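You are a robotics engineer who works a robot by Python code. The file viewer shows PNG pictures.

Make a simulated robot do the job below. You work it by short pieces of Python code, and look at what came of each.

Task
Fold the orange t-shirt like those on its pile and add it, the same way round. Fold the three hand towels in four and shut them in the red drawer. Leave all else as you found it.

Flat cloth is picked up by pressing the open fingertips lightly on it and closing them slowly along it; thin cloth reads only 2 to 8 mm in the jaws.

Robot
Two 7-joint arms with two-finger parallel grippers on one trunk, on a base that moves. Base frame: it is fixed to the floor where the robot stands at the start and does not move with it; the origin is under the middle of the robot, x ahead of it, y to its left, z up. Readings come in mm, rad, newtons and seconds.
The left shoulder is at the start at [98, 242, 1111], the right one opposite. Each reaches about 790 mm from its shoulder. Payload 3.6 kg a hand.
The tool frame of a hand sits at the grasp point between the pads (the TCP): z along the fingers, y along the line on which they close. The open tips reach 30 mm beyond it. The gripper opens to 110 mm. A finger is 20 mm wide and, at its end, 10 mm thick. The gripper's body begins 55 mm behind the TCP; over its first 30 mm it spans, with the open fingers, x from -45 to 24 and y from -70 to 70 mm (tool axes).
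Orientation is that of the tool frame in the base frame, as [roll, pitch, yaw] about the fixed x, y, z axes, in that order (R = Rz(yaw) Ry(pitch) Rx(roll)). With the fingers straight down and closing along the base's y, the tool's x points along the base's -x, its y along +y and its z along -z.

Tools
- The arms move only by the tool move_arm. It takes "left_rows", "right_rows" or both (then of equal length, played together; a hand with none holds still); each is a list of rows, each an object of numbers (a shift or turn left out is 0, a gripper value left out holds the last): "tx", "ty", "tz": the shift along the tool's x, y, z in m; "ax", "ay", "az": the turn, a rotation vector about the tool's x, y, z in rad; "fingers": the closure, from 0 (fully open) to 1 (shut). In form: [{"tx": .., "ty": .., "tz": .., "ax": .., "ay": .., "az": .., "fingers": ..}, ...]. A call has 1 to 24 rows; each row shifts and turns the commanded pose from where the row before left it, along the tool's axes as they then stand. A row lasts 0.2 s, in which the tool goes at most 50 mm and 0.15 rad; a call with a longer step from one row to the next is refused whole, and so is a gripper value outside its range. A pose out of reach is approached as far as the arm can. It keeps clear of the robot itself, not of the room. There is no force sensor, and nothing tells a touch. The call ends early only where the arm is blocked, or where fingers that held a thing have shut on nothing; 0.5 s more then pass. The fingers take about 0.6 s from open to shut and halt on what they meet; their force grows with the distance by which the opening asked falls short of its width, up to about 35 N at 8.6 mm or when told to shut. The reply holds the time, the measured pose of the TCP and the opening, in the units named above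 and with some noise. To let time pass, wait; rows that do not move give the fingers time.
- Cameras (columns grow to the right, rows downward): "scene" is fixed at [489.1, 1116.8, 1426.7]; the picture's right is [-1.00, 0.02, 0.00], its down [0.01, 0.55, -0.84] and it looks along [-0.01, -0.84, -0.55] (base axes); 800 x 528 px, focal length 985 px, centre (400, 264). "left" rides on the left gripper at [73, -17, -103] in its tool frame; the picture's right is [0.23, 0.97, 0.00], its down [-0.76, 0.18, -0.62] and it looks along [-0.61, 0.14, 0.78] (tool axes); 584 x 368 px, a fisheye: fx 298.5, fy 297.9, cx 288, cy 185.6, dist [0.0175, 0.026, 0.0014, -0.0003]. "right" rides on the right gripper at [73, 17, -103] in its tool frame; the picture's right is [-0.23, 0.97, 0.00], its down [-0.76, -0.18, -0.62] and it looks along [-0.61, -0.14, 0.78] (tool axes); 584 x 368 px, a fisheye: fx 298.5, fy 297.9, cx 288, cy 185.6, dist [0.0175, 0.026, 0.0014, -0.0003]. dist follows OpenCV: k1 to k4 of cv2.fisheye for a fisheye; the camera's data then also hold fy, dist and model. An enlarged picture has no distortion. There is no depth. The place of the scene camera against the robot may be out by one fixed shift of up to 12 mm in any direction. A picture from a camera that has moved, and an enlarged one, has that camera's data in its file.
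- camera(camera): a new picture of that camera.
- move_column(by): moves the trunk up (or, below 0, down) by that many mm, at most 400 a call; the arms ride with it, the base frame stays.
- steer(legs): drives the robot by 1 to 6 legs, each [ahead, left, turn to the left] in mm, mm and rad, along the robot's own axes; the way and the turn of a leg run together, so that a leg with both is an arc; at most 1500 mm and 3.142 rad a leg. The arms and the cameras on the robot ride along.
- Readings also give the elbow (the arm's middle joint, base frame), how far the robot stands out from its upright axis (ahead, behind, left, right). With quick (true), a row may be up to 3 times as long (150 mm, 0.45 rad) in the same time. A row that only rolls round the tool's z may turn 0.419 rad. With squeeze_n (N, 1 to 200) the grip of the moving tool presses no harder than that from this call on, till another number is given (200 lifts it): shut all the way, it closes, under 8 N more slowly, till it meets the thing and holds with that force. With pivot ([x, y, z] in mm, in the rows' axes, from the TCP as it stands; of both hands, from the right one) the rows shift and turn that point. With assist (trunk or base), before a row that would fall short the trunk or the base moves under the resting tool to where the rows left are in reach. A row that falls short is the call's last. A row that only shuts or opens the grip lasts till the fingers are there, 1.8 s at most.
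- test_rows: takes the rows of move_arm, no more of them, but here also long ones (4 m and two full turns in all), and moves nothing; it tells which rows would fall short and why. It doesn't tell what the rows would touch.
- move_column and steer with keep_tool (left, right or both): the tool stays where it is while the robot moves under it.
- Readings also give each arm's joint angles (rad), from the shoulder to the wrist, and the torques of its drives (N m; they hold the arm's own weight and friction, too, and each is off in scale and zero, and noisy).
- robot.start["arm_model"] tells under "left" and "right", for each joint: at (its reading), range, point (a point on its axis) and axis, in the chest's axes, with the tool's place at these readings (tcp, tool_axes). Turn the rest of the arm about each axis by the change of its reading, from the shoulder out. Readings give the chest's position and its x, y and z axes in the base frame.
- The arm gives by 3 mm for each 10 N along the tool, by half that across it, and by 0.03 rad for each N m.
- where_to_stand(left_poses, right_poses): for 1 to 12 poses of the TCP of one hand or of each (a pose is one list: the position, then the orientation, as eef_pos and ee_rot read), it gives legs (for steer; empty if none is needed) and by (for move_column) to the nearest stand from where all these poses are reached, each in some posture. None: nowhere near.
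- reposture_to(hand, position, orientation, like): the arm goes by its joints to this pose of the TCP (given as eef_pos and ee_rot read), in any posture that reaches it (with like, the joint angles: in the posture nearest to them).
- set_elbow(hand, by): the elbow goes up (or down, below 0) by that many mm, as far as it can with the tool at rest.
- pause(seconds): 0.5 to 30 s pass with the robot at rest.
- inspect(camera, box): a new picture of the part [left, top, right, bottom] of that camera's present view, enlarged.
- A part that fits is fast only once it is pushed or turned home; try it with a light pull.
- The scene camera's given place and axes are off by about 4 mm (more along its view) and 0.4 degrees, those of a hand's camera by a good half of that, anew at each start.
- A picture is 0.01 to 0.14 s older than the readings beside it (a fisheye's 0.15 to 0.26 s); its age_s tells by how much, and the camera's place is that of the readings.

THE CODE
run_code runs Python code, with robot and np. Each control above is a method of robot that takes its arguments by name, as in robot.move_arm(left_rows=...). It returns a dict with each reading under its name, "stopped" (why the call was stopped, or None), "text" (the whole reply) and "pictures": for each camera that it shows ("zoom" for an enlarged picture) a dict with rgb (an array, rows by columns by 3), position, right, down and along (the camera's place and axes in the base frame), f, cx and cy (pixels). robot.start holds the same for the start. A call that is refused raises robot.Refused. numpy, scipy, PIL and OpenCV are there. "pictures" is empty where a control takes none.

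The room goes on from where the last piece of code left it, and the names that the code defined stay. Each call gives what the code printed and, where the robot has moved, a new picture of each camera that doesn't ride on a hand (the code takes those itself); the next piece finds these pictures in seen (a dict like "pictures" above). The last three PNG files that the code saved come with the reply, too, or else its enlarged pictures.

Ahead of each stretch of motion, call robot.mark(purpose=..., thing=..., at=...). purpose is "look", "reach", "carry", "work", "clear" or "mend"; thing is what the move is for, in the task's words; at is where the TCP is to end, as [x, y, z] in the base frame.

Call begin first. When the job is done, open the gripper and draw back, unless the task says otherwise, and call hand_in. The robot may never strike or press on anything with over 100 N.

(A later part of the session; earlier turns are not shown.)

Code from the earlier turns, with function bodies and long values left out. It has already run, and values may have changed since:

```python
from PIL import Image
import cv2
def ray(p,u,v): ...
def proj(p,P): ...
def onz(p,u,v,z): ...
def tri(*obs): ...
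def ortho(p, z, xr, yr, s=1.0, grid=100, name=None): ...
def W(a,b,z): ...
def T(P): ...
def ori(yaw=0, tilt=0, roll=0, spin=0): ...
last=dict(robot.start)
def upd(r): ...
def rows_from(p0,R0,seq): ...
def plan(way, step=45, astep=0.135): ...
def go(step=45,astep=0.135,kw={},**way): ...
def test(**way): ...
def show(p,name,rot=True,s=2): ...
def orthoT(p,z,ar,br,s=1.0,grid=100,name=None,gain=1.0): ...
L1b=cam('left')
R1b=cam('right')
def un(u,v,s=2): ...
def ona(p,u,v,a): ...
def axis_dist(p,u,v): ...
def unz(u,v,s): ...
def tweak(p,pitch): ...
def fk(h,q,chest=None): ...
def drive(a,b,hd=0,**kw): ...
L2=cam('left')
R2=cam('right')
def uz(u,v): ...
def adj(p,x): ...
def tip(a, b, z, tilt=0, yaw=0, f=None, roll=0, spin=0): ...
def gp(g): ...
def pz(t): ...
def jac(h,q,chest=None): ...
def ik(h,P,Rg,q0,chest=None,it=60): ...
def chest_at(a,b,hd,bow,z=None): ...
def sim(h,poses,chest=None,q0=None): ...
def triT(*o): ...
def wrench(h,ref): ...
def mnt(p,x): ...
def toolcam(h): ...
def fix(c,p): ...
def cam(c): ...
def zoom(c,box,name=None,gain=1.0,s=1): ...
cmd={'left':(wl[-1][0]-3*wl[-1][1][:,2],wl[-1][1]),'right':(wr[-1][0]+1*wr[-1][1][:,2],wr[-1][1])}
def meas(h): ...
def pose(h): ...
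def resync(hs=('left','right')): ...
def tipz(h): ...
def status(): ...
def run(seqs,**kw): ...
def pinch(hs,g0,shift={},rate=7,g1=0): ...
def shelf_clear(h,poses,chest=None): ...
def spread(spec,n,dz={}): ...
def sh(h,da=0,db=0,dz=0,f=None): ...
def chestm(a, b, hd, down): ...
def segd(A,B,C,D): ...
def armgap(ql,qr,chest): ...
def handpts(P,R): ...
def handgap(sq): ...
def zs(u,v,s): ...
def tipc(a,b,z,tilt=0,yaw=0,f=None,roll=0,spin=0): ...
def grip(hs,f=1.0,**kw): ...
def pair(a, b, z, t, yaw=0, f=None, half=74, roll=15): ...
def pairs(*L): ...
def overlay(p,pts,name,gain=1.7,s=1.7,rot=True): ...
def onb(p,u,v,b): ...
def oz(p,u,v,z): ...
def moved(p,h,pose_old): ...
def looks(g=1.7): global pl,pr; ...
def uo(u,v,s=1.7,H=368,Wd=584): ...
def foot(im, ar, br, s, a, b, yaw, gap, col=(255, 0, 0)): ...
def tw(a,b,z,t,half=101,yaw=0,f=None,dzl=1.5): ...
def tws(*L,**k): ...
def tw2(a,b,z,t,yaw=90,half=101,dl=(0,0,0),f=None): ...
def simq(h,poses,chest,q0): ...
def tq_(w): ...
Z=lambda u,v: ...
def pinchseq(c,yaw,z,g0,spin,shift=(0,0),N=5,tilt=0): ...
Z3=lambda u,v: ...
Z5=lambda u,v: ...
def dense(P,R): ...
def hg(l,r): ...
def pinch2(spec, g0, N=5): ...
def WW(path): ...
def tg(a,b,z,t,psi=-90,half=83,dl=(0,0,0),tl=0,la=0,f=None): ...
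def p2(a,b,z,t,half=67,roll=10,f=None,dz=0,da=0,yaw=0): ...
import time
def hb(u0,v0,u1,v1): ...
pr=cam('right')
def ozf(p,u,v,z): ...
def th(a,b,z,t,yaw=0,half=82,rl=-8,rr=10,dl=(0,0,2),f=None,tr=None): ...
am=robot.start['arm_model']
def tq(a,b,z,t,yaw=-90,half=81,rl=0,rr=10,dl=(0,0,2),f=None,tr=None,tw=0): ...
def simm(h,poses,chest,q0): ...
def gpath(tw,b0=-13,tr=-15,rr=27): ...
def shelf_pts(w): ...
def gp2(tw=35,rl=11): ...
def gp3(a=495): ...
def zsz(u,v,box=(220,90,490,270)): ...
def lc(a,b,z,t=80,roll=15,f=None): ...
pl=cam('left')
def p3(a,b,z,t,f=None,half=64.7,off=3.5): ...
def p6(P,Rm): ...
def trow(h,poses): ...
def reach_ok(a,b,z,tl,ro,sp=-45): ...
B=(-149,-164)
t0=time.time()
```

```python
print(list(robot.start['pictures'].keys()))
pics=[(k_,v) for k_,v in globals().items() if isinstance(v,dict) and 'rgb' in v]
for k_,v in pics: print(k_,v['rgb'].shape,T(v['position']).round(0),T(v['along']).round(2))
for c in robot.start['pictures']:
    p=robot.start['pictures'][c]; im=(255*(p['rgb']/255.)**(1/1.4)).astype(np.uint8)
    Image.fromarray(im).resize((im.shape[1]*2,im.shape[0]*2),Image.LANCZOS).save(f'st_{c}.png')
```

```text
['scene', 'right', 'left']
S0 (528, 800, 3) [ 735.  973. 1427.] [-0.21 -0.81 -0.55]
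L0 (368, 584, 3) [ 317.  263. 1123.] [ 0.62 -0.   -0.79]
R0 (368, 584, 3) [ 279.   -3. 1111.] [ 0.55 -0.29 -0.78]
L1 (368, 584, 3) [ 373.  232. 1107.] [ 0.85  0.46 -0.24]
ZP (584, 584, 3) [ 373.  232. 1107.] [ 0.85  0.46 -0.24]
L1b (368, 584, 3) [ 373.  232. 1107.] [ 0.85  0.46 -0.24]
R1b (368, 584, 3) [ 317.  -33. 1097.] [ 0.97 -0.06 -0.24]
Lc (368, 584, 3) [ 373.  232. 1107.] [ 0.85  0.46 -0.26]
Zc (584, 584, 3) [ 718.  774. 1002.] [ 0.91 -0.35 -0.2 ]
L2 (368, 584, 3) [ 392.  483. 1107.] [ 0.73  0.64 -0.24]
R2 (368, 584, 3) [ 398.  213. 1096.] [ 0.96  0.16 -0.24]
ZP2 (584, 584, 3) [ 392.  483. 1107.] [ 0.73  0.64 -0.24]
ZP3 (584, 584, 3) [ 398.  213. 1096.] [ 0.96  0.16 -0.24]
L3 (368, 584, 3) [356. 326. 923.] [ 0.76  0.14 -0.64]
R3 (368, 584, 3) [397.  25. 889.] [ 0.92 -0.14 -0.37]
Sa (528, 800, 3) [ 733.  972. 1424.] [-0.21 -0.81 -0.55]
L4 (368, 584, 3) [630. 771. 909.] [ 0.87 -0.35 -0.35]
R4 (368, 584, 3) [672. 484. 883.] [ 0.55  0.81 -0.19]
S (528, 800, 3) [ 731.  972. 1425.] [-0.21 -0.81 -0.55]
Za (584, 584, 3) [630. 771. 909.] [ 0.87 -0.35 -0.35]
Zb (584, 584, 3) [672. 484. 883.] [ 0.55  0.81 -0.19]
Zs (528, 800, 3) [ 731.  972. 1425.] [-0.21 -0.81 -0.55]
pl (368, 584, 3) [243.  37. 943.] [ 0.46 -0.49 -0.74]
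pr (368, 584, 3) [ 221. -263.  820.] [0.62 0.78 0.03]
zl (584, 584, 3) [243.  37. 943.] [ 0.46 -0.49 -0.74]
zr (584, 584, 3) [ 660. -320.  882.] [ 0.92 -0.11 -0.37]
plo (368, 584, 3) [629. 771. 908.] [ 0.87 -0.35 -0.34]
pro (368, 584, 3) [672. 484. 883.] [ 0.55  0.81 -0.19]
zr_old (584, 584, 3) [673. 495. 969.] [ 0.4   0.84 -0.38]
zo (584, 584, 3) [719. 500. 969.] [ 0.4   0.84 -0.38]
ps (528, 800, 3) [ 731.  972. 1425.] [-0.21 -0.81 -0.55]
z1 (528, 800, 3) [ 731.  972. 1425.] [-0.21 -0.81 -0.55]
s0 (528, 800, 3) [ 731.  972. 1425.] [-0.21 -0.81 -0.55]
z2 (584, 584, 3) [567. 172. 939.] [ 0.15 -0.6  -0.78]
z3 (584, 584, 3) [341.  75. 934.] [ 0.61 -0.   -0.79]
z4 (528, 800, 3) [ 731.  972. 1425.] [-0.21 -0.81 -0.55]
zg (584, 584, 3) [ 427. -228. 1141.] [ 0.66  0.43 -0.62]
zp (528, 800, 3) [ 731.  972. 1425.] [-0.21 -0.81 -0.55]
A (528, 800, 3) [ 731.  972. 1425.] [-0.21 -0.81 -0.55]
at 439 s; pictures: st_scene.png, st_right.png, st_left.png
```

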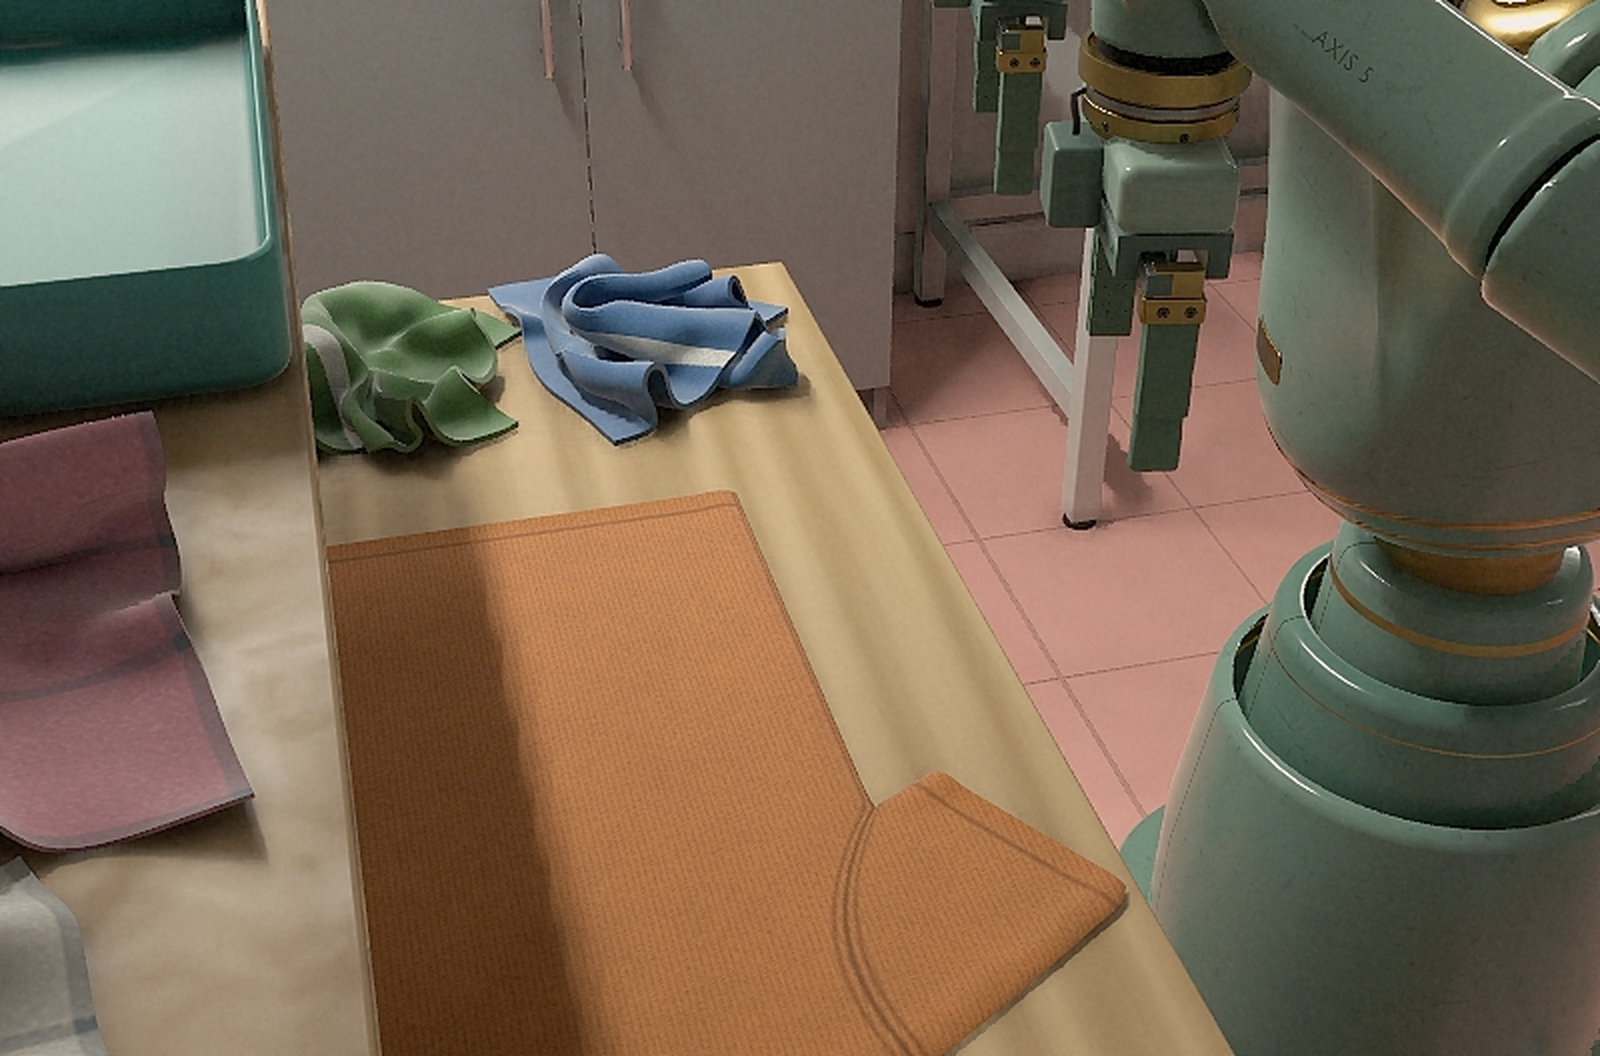

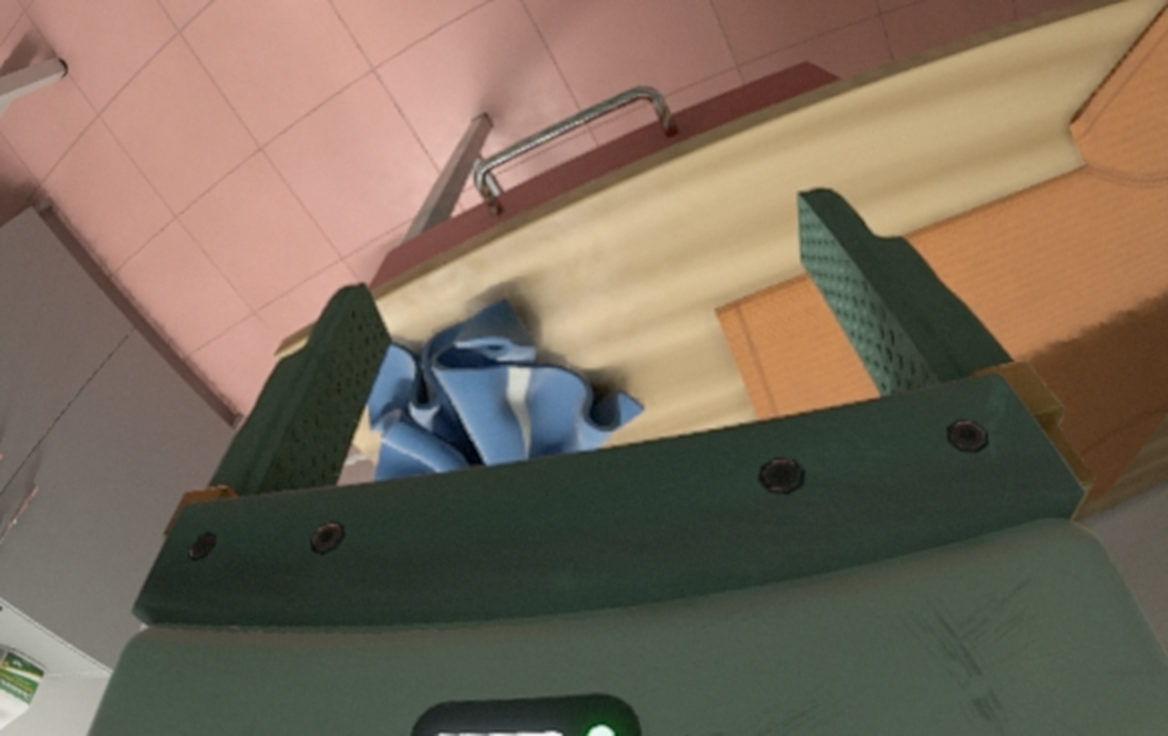

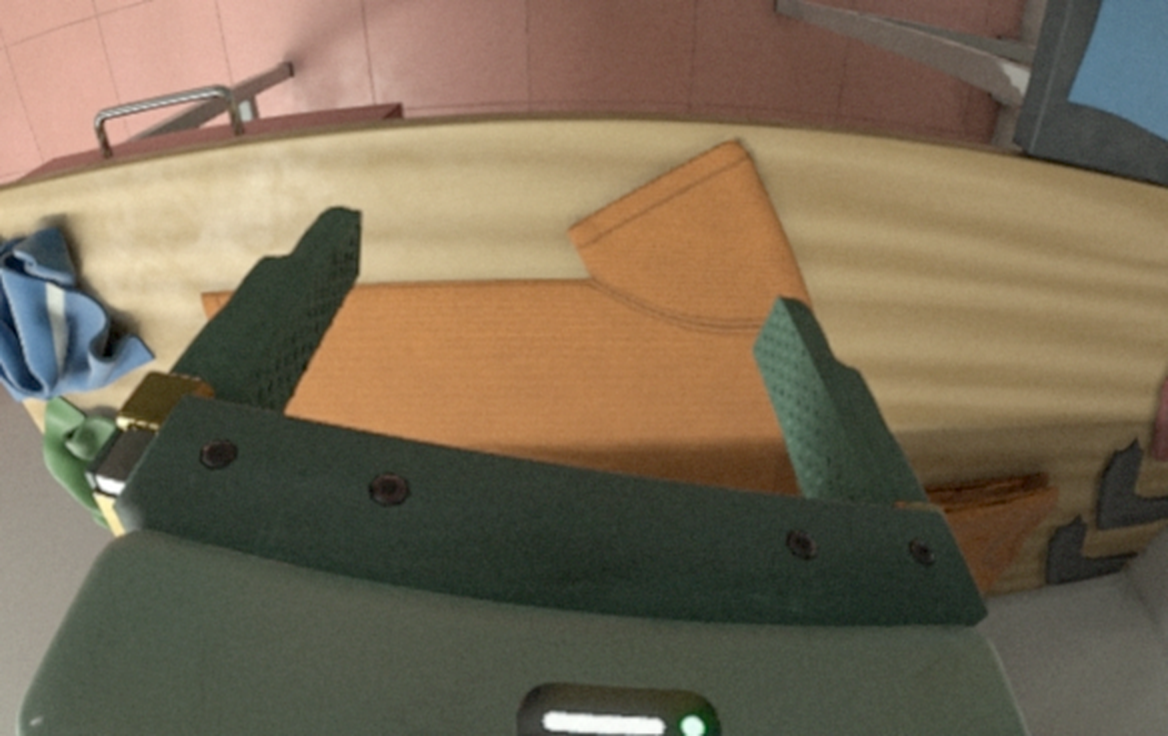

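```python
def rot(p,g=1.5,s=2):
    im=(255*(p['rgb']/255.)**(1/g)).astype(np.uint8)[::-1,::-1]
    return cv2.resize(np.ascontiguousarray(im),None,fx=s,fy=s,interpolation=cv2.INTER_CUBIC)
Image.fromarray(np.vstack([rot(L1b),rot(R1b)])).save('a.png')
Image.fromarray(np.vstack([rot(L2),rot(R2)])).save('b.png')
import os,glob; print(sorted(glob.glob('*.png'))[:80])
```

```text
['a.png', 'b.png', 'c.png', 'l.png', 'l0.png', 'left.png', 'o.png', 'ol.png', 'or.png', 'r.png', 'r0.png', 'right.png', 's.png', 's0.png', 'st_left.png', 'st_right.png', 'st_scene.png', 'z.png', 'z0.png', 'z0b.png', 'z1.png', 'z2.png', 'z3.png', 'z4.png', 'zg.png', 'zl.png', 'zr.png']
at 439 s; pictures: a.png, b.png
```

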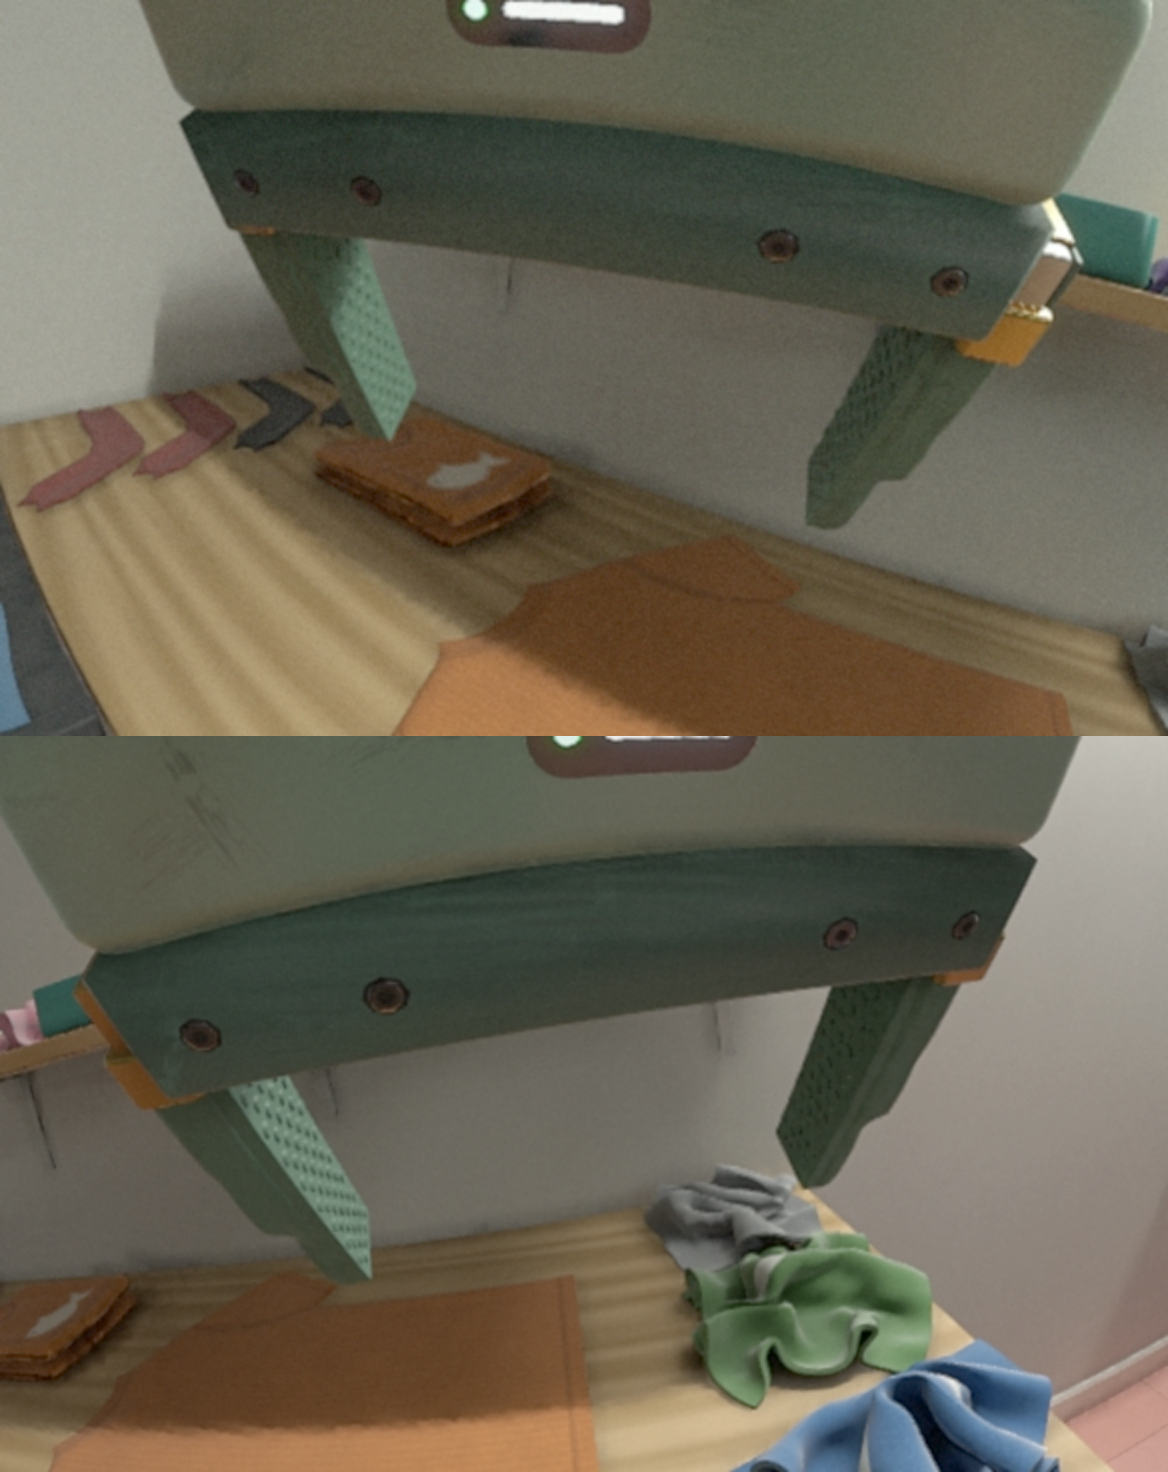

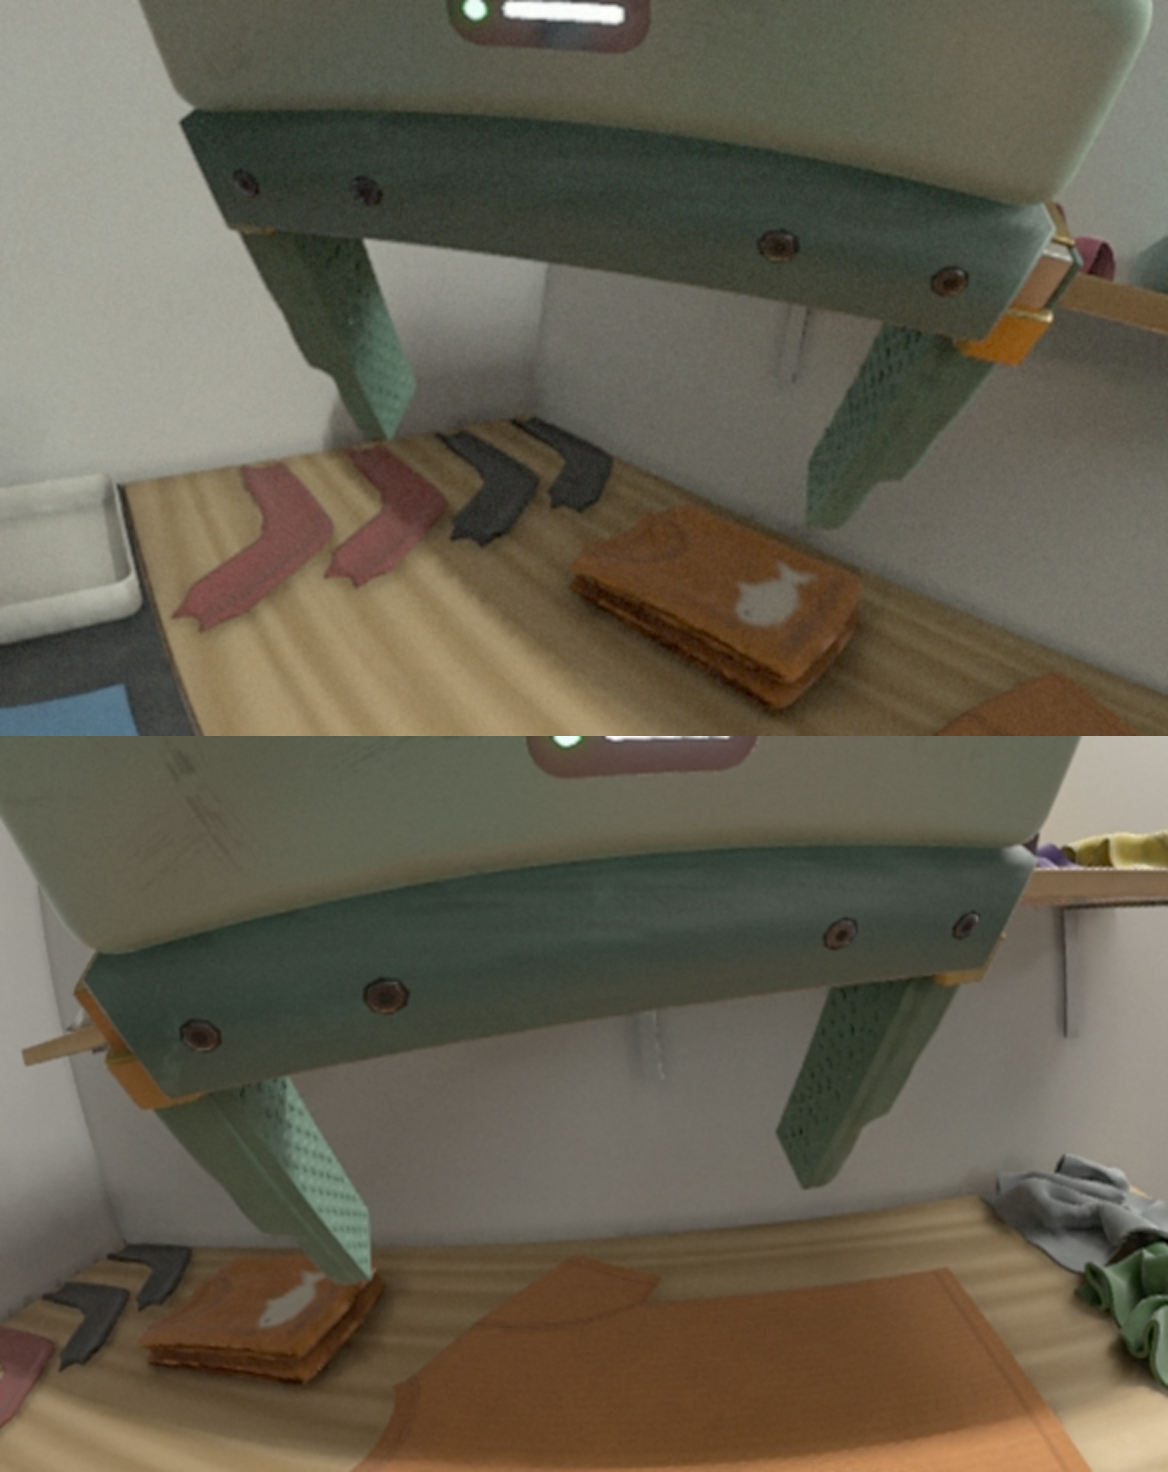

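```python
def rc(a,b,z,t=80,roll=10,f=None): return tipc(a,b,z,t,roll=roll,spin=-90,f=f)
for base in ((-250,100,0),(-230,100,0),(-230,130,0),(-200,130,0)):
    ch=chestm(*base,267)
    Rp=[rc(340,-65,705,75,10),rc(391,-65,695,75,10),rc(260,-65,695,75,15),rc(120,-65,695,75,20),rc(300,0,800,70),rc(400,40,783,76),rc(330,-160,830,30),rc(290,-160,700,35),rc(400,235,783,62,0),rc(330,45,830,30),rc(290,45,700,35)]
    Lp=[lc(340,165,783,80,10),lc(400,165,783,80,10),lc(395,165,800,55,10),lc(330,-35,830,30,10),lc(290,-35,700,35,10),lc(400,355,783,70,15),lc(330,170,830,30,10),lc(290,170,700,35,10)]
    print(base,simm('left',Lp,ch,last['left_joint angles']),simm('right',Rp,ch,last['right_joint angles']))
ch=chestm(-230,110,0,267); sim('right',Rp,ch); sim('left',Lp,ch);
```

```text
(-250, 100, 0) (0, 351, 548, np.float64(0.24), 2) (2, 385, 590, np.float64(0.01), 2)
(-230, 100, 0) (0, 347, 536, np.float64(0.27), 2) (0, 375, 580, np.float64(0.02), 2)
(-230, 130, 0) (0, 350, 555, np.float64(0.15), 2) (0, 370, 561, np.float64(0.0), 3)
(-200, 130, 0) (0, 344, 539, np.float64(0.19), 2) (0, 354, 543, np.float64(0.01), 3)
right [311. -70. 713.] err 0 worst 0 q [ 1.19  0.55 -2.2   1.5  -0.33 -1.37  1.26] elb [  81. -274.  990.] wr [ 131. -103.  761.] d 479.0
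right [362. -70. 703.] err 0 worst 0 q [ 1.22  0.45 -2.22  1.27 -0.36 -1.21  1.32] elb [  95. -246.  988.] wr [ 182. -103.  751.] d 518.0
right [232. -73. 702.] err 0 worst 0 q [ 1.11  0.64 -2.26  1.66 -0.46 -1.5   1.31] elb [  54. -300.  979.] wr [  55. -122.  750.] d 449.0
right [ 93. -75. 702.] err 0 worst 0 q [ 0.9   0.74 -2.34  1.85 -0.62 -1.77  1.33] elb [   1. -327.  955.] wr [ -80. -140.  748.] d 408.0
right [272.  -5. 810.] err 0 worst 0 q [ 1.29  0.61 -2.05  1.97  0.02 -1.57  0.93] elb [  90. -289. 1019.] wr [ 96. -38. 874.] d 380.0
right [371.  35. 790.] err 0 worst 0 q [ 1.31  0.36 -2.05  1.49 -0.08 -1.34  0.99] elb [ 120. -217. 1011.] wr [190.   2. 835.] d 480.0
right [ 315. -165.  856.] err 0 worst 0 q [ 2.12  0.83 -2.55  1.9   1.05 -0.53  0.02] elb [  69. -351. 1210.] wr [ 222. -198. 1018.] d 398.0
right [ 273. -165.  724.] err 0 worst 0 q [ 1.51  0.91 -2.23  1.79  0.35 -0.64  0.41] elb [  52. -365. 1085.] wr [ 166. -198.  877.] d 421.0
right [374. 235. 797.] err 0 worst 0 q [ 1.28 -0.33 -1.93  0.82  0.53 -1.33  0.66] elb [ 104.   -5. 1013.] wr [206. 235. 886.] d 574.0
right [315.  40. 856.] err 0 worst 0 q [ 1.56  0.51 -1.76  1.82  1.17 -1.28  0.28] elb [ 133. -259. 1091.] wr [ 222.    7. 1018.] d 416.0
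right [273.  40. 724.] err 0 worst 0 q [ 1.25  0.46 -1.86  1.71  0.64 -1.17  0.46] elb [ 105. -247. 1004.] wr [166.   7. 877.] d 438.0
left [311. 170. 788.] err 0 worst 0 q [ 0.84  0.44 -1.54  1.63 -0.44 -1.29  0.61] elb [ 36. 459. 920.] wr [127. 203. 821.] d 454.0
left [371. 170. 788.] err 0 worst 0 q [ 0.95  0.37 -1.54  1.43 -0.44 -1.14  0.64] elb [ 63. 439. 935.] wr [187. 203. 821.] d 492.0
left [371. 170. 817.] err 0 worst 0 q [ 1.11  0.44 -1.46  1.63  0.37 -1.19  0.21] elb [ 92. 458. 978.] wr [218. 203. 924.] d 454.0
left [315. -30. 856.] err 0 worst 0 q [ 1.23 -0.16 -1.33  1.23  1.01 -1.62  0.19] elb [ 119.  274. 1005.] wr [ 222.    3. 1018.] d 524.0
left [273. -30. 724.] err 0 worst 0 q [ 1.02 -0.17 -1.56  1.1   0.62 -1.31  0.28] elb [ 80. 270. 950.] wr [166.   3. 877.] d 542.0
left [373. 363. 793.] err 0 worst 0 q [ 1.    0.89 -1.51  1.6  -0.54 -0.61  0.65] elb [  14.  577. 1004.] wr [200. 412. 856.] d 460.0
left [315. 175. 856.] err 0 worst 0 q [ 1.51  0.5  -1.71  1.81  1.16 -1.32  0.27] elb [ 132.  476. 1080.] wr [ 222.  208. 1018.] d 417.0
left [273. 175. 724.] err 0 worst 0 q [ 1.21  0.46 -1.81  1.7   0.64 -1.19  0.43] elb [101. 464. 996.] wr [166. 208. 877.] d 439.0
at 439 s; pictures: none, as the robot has not moved
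```

```python
robot.mark(purpose='reach',thing='red drawer',at=rc(345,-65,708,75,10)[0].tolist())
drive(-220,130,0); resync(); status()
L=[lc(300,215,800,55,3,f=gp(110)),lc(335,166,783,84,10,f=gp(110))]
R=[rc(290,30,770,77,12,f=gp(50)),rc(340,-62,708,75,10,f=gp(50))]
w=plan(dict(left=L,right=R)); t=tq_(w); G=[hg(l,r) for l,r in zip(w['left'],w['right'])]; print(t,min(G))
if 'every row' in t and min(G)>25:
    run(w); status(); looks(); ps=cam('scene')
```

```text
left tip [235.7 275.  813.7] lag [0. 0. 0.] z [ 0.37  0.14 -0.92] gap 100.3 elb [ 63. 511. 956.] wr [ 154.  244. 1018.] q [ 0.94  0.55 -1.15  2.12  1.43 -2.38  0.56]
right tip [259.3 131.8 813.8] lag [0. 0. 0.] z [ 0.95  0.24 -0.17] gap 21.8 elb [ 100. -187.  957.] wr [ 49.  78. 852.] q [ 1.1   0.33 -1.98  1.89 -0.07 -1.86  0.92]
base [-221.  129.] 0.001 chest [-155.  129. 1154.] bow 10.3 trunk [-267.0, 496.0] t 441.3 stopped None
every row is in reach 73
left tip [334.5 165.3 782.7] lag [-0.5 -0.8 -0.1] z [ 0.98 -0.17 -0.1 ] gap 110.0 elb [ 47. 462. 915.] wr [119. 203. 806.] q [ 0.85  0.38 -1.62  1.6  -0.49 -1.4   0.71]
right tip [340.7 -62.6 707.8] lag [ 0.7 -0.7  0.2] z [ 0.95  0.18 -0.25] gap 49.9 elb [  83. -274.  992.] wr [ 131. -101.  764.] q [ 1.18  0.62 -2.18  1.55 -0.38 -1.38  1.25]
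base [-221.  129.] 0.001 chest [-156.  129. 1154.] bow 10.3 trunk [-267.0, 496.0] t 443.9 stopped None
at 444 s; pictures: scene, l.png, r.png
```

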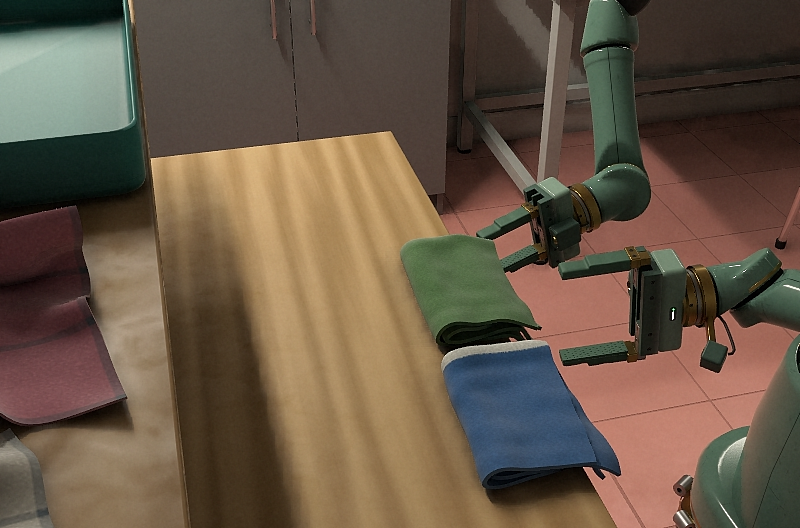

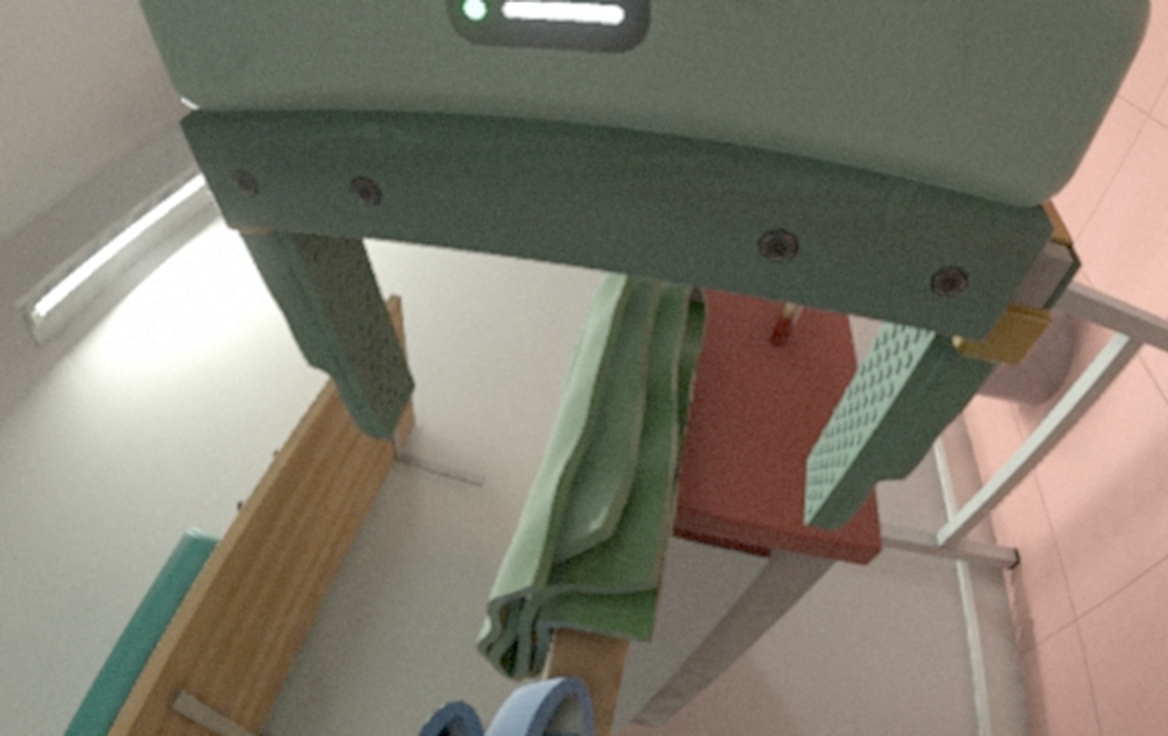

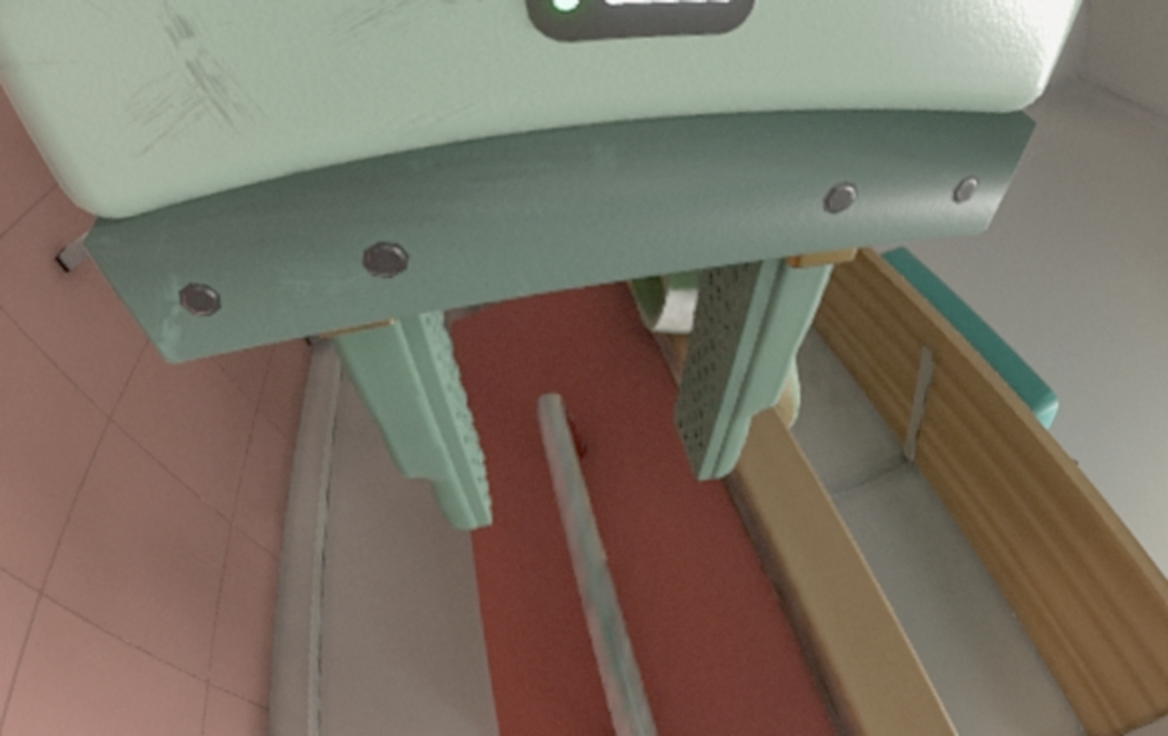

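```python
print('corners (b known ~185):')
for nm,(u,v) in dict(top=(530,590),second=(608,535),third=(660,583),low=(652,640)).items():
    print(nm,[onb(pl,*un(u,v),b)[[0,2]].tolist() for b in (175,182,190)])
print('edges at b=165:')
def edge_at(p,pts,b): return [onb(p,*un(u,v),b)[[0,2]].tolist() for u,v in pts]
print('top',edge_at(pl,[(552,530),(565,480)],165),'2nd',edge_at(pl,[(620,500),(630,470)],165),'3rd',edge_at(pl,[(666,540),(672,500)],165),'low',edge_at(pl,[(662,580),(670,540)],165))
print('bar',[ona(pr,*un(u,v),376) for u,v in ((550,400),(572,500),(600,610),(632,730))],[ona(pr,*un(u,v),370) for u,v in ((572,500),(600,610))],[ona(pr,*un(u,v),382) for u,v in ((572,500),(600,610))])
print('post foot',ona(pr,*un(580,445),412))
```

```text
corners (b known ~185):
top [[408.0, 795.0], [393.0, 794.0], [375.0, 793.0]]
second [[358.0, 775.0], [347.0, 776.0], [334.0, 776.0]]
third [[378.0, 756.0], [365.0, 758.0], [350.0, 760.0]]
low [[424.0, 748.0], [407.0, 750.0], [388.0, 753.0]]
edges at b=165:
top [[381.0, 792.0], [352.0, 791.0]] 2nd [[354.0, 775.0], [340.0, 775.0]] 3rd [[369.0, 758.0], [348.0, 761.0]] low [[394.0, 753.0], [368.0, 756.0]]
bar [array([376.,   3., 697.]), array([376., -44., 696.]), array([376., -83., 696.]), array([ 376., -119.,  696.])] [array([370., -48., 697.]), array([370., -86., 697.])] [array([382., -39., 695.]), array([382., -80., 695.])]
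post foot [412.   8. 698.]
at 444 s; pictures: none, as the robot has not moved
```

```python
robot.mark(purpose='reach',thing='green hand towel',at=lc(398,158,785,88,10)[0].tolist())
L=[lc(368,160,781,88,10,f=gp(96)),lc(398,158,781,88,10,f=gp(96))]
R=[rc(365,-62,700,75,10,f=gp(40)),rc(390,-62,692.4,75,10,f=gp(40))]
run(plan(dict(left=L,right=R),step=[20,16]))
pl=cam('left'); show(pl,'l0.png')
sq=[lc(398-0.8*j,158,781+1.3*j,88-1.2*j,10,f=gp(96*(1-j/5))) for j in range(1,6)]
run(dict(left=sq)); grip(['left','right'])
status(); looks(); ps=cam('scene')
```

```text
left tip [393.6 158.  787.4] lag [-0.4 -0.1 -0. ] z [ 0.98 -0.17 -0.13] gap 15.5 elb [ 76. 441. 932.] wr [178. 196. 817.] q [ 0.96  0.32 -1.61  1.43 -0.43 -1.26  0.69]
right tip [391.1 -61.7 692.4] lag [1.1 0.2 0.5] z [ 0.95  0.18 -0.26] gap 9.7 elb [  98. -243.  987.] wr [ 181. -101.  750.] q [ 1.2   0.51 -2.19  1.32 -0.41 -1.22  1.31]
base [-221.  129.] 0.001 chest [-156.  128. 1154.] bow 10.3 trunk [-267.0, 496.0] t 448.2 stopped None
at 448 s; pictures: scene, l0.png, l.png, r.png
```

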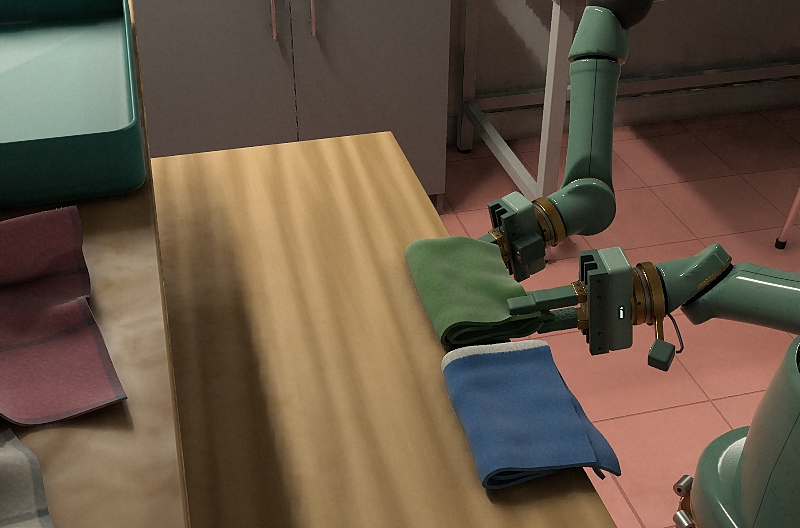

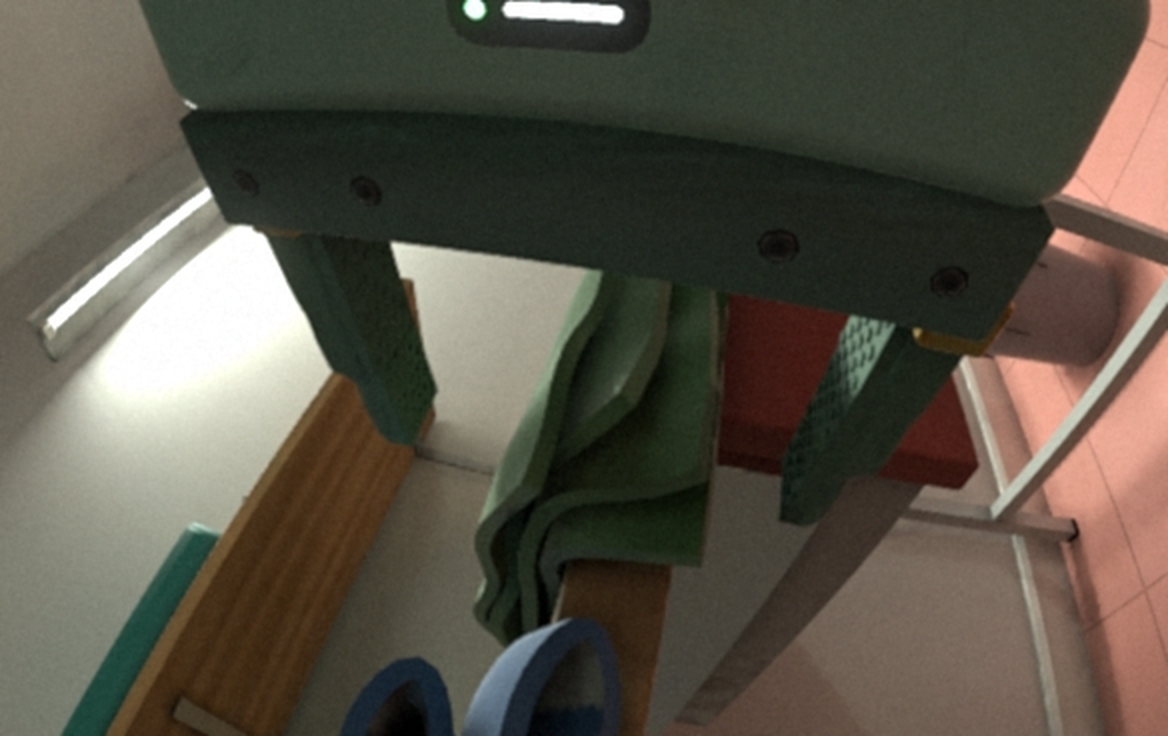

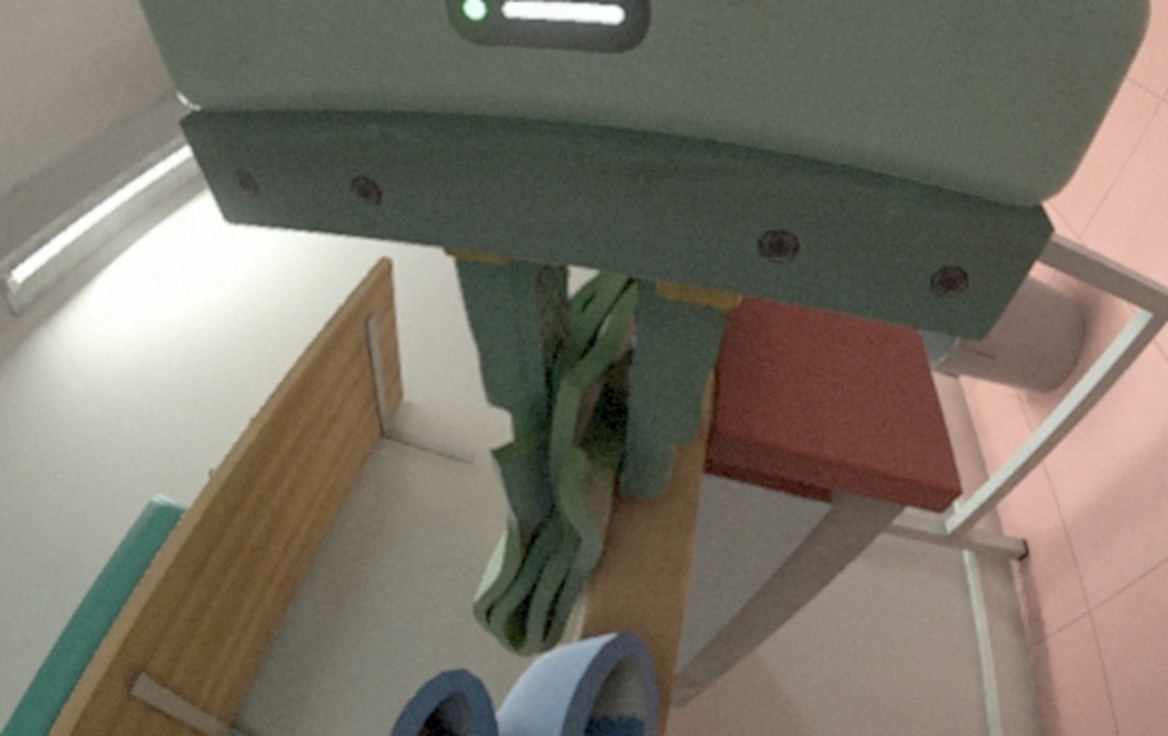

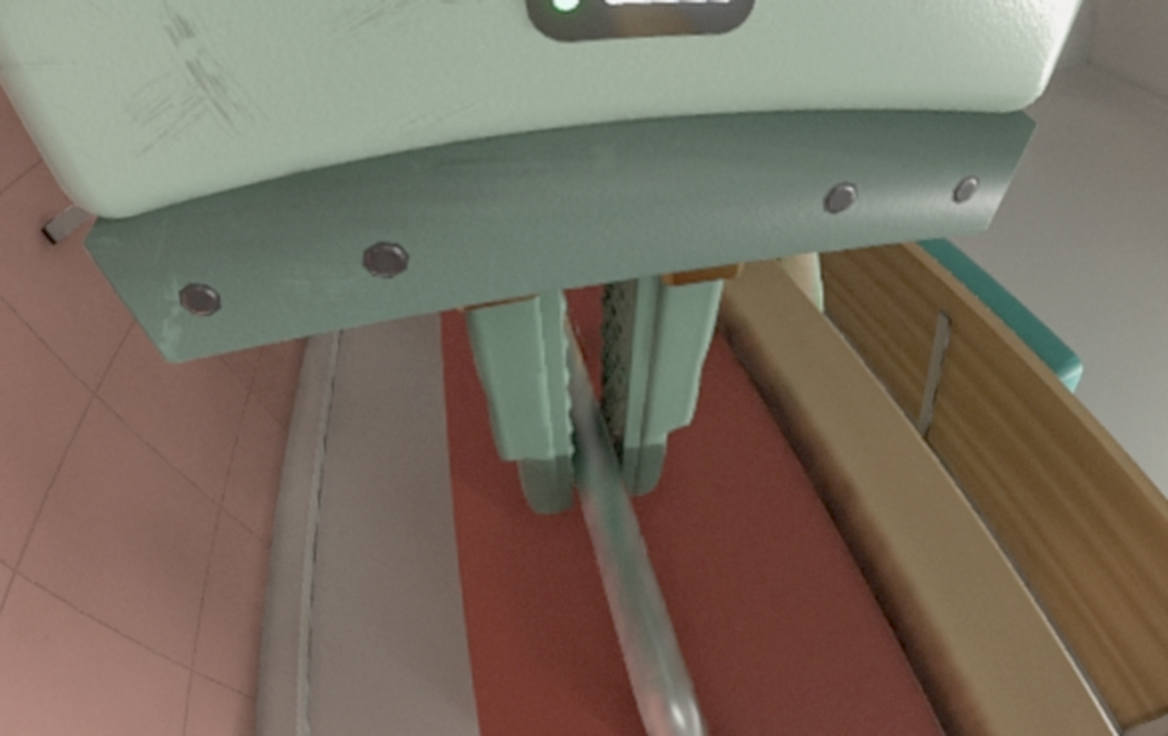

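```python
zoom('left',hb(440,260,780,680),'z1.png',gain=1.9,s=1.6); zoom('scene',[430,280,580,380],'z2.png',gain=1.9,s=1)
```

```text
at 448 s; pictures: z1.png, z2.png
```

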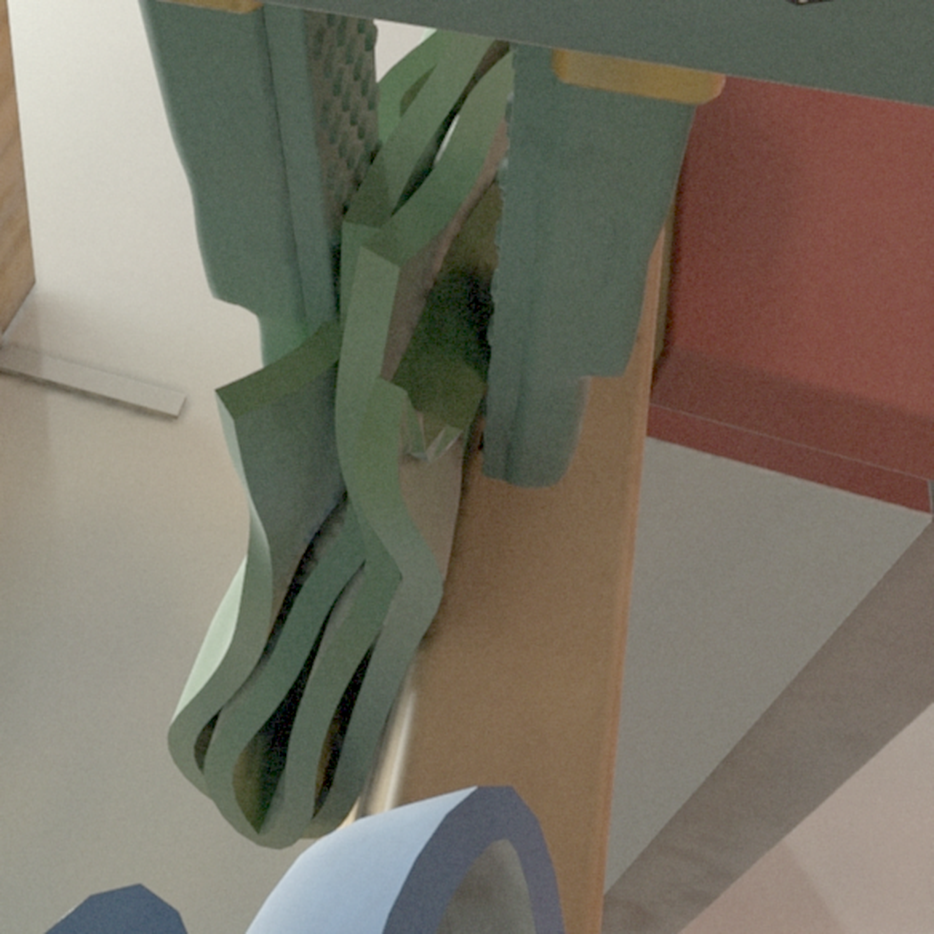

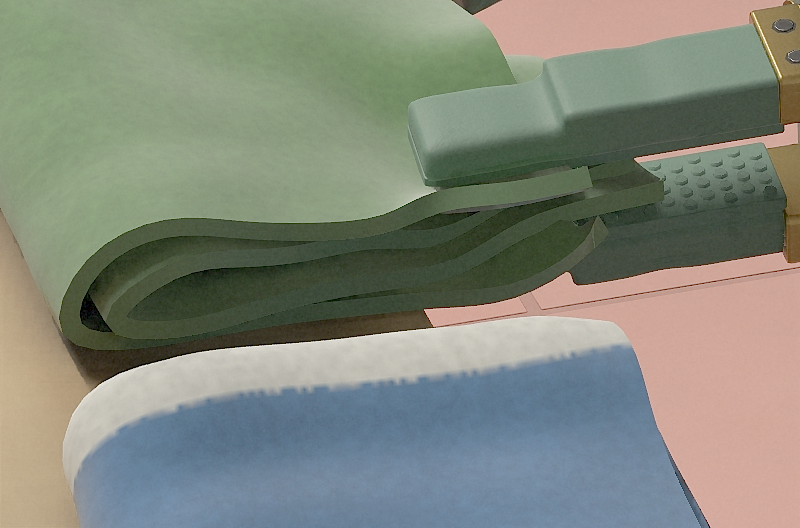

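```python
robot.mark(purpose='work',thing='red drawer',at=rc(140,-62,692.4,75,10)[0].tolist())
run(plan(dict(left=[lc(402,158,803,55,10)],right=[rc(355,-62,692.4,75,10)]),step=12))
status(); ps=cam('scene')
lag=T(meas('right')[0]-cmd['right'][0]); print(lag)
```

```text
left tip [401.8 157.4 801.8] lag [-0.2 -0.6 -0.2] z [ 0.81 -0.18 -0.56] gap 15.5 elb [110. 457. 980.] wr [223. 196. 927.] q [ 1.14  0.37 -1.5   1.61  0.39 -1.24  0.26]
right tip [356.1 -61.8 692.8] lag [1.1 0.2 0.8] z [ 0.95  0.17 -0.25] gap 9.7 elb [  85. -260.  983.] wr [ 146. -100.  749.] q [ 1.16  0.57 -2.17  1.44 -0.41 -1.32  1.28]
base [-221.  129.] 0.001 chest [-155.  129. 1154.] bow 10.3 trunk [-267.0, 496.0] t 449.6 stopped None
[1.11893834 0.16799788 0.75338993]
at 450 s; pictures: scene
```

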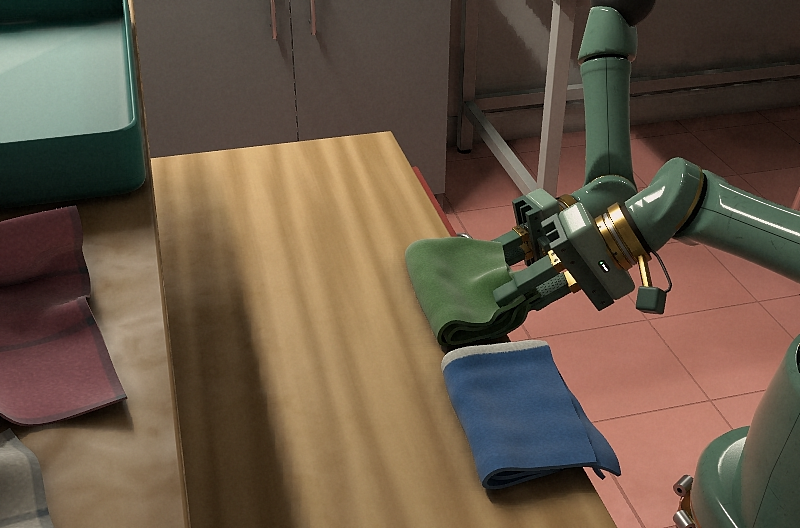

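```python
run(plan(dict(right=[rc(210,-62,692.4,75,10)]),step=26))
status(); looks(); ps=cam('scene'); zoom('scene',[400,130,700,400],'z.png',gain=1.7,s=1)
```

```text
left tip [401.3 158.  802. ] lag [-0.7  0.  -0. ] z [ 0.81 -0.18 -0.56] gap 15.5 elb [110. 458. 980.] wr [223. 197. 927.] q [ 1.14  0.37 -1.5   1.61  0.39 -1.24  0.26]
right tip [211.  -61.6 694. ] lag [0.9 0.5 1.9] z [ 0.95  0.17 -0.25] gap 9.7 elb [  29. -298.  958.] wr [  1. -99. 749.] q [ 0.95  0.71 -2.18  1.78 -0.43 -1.7   1.26]
base [-221.  129.] 0.001 chest [-156.  129. 1154.] bow 10.3 trunk [-267.0, 496.0] t 451.2 stopped None
at 451 s; pictures: scene, l.png, r.png, z.png
```

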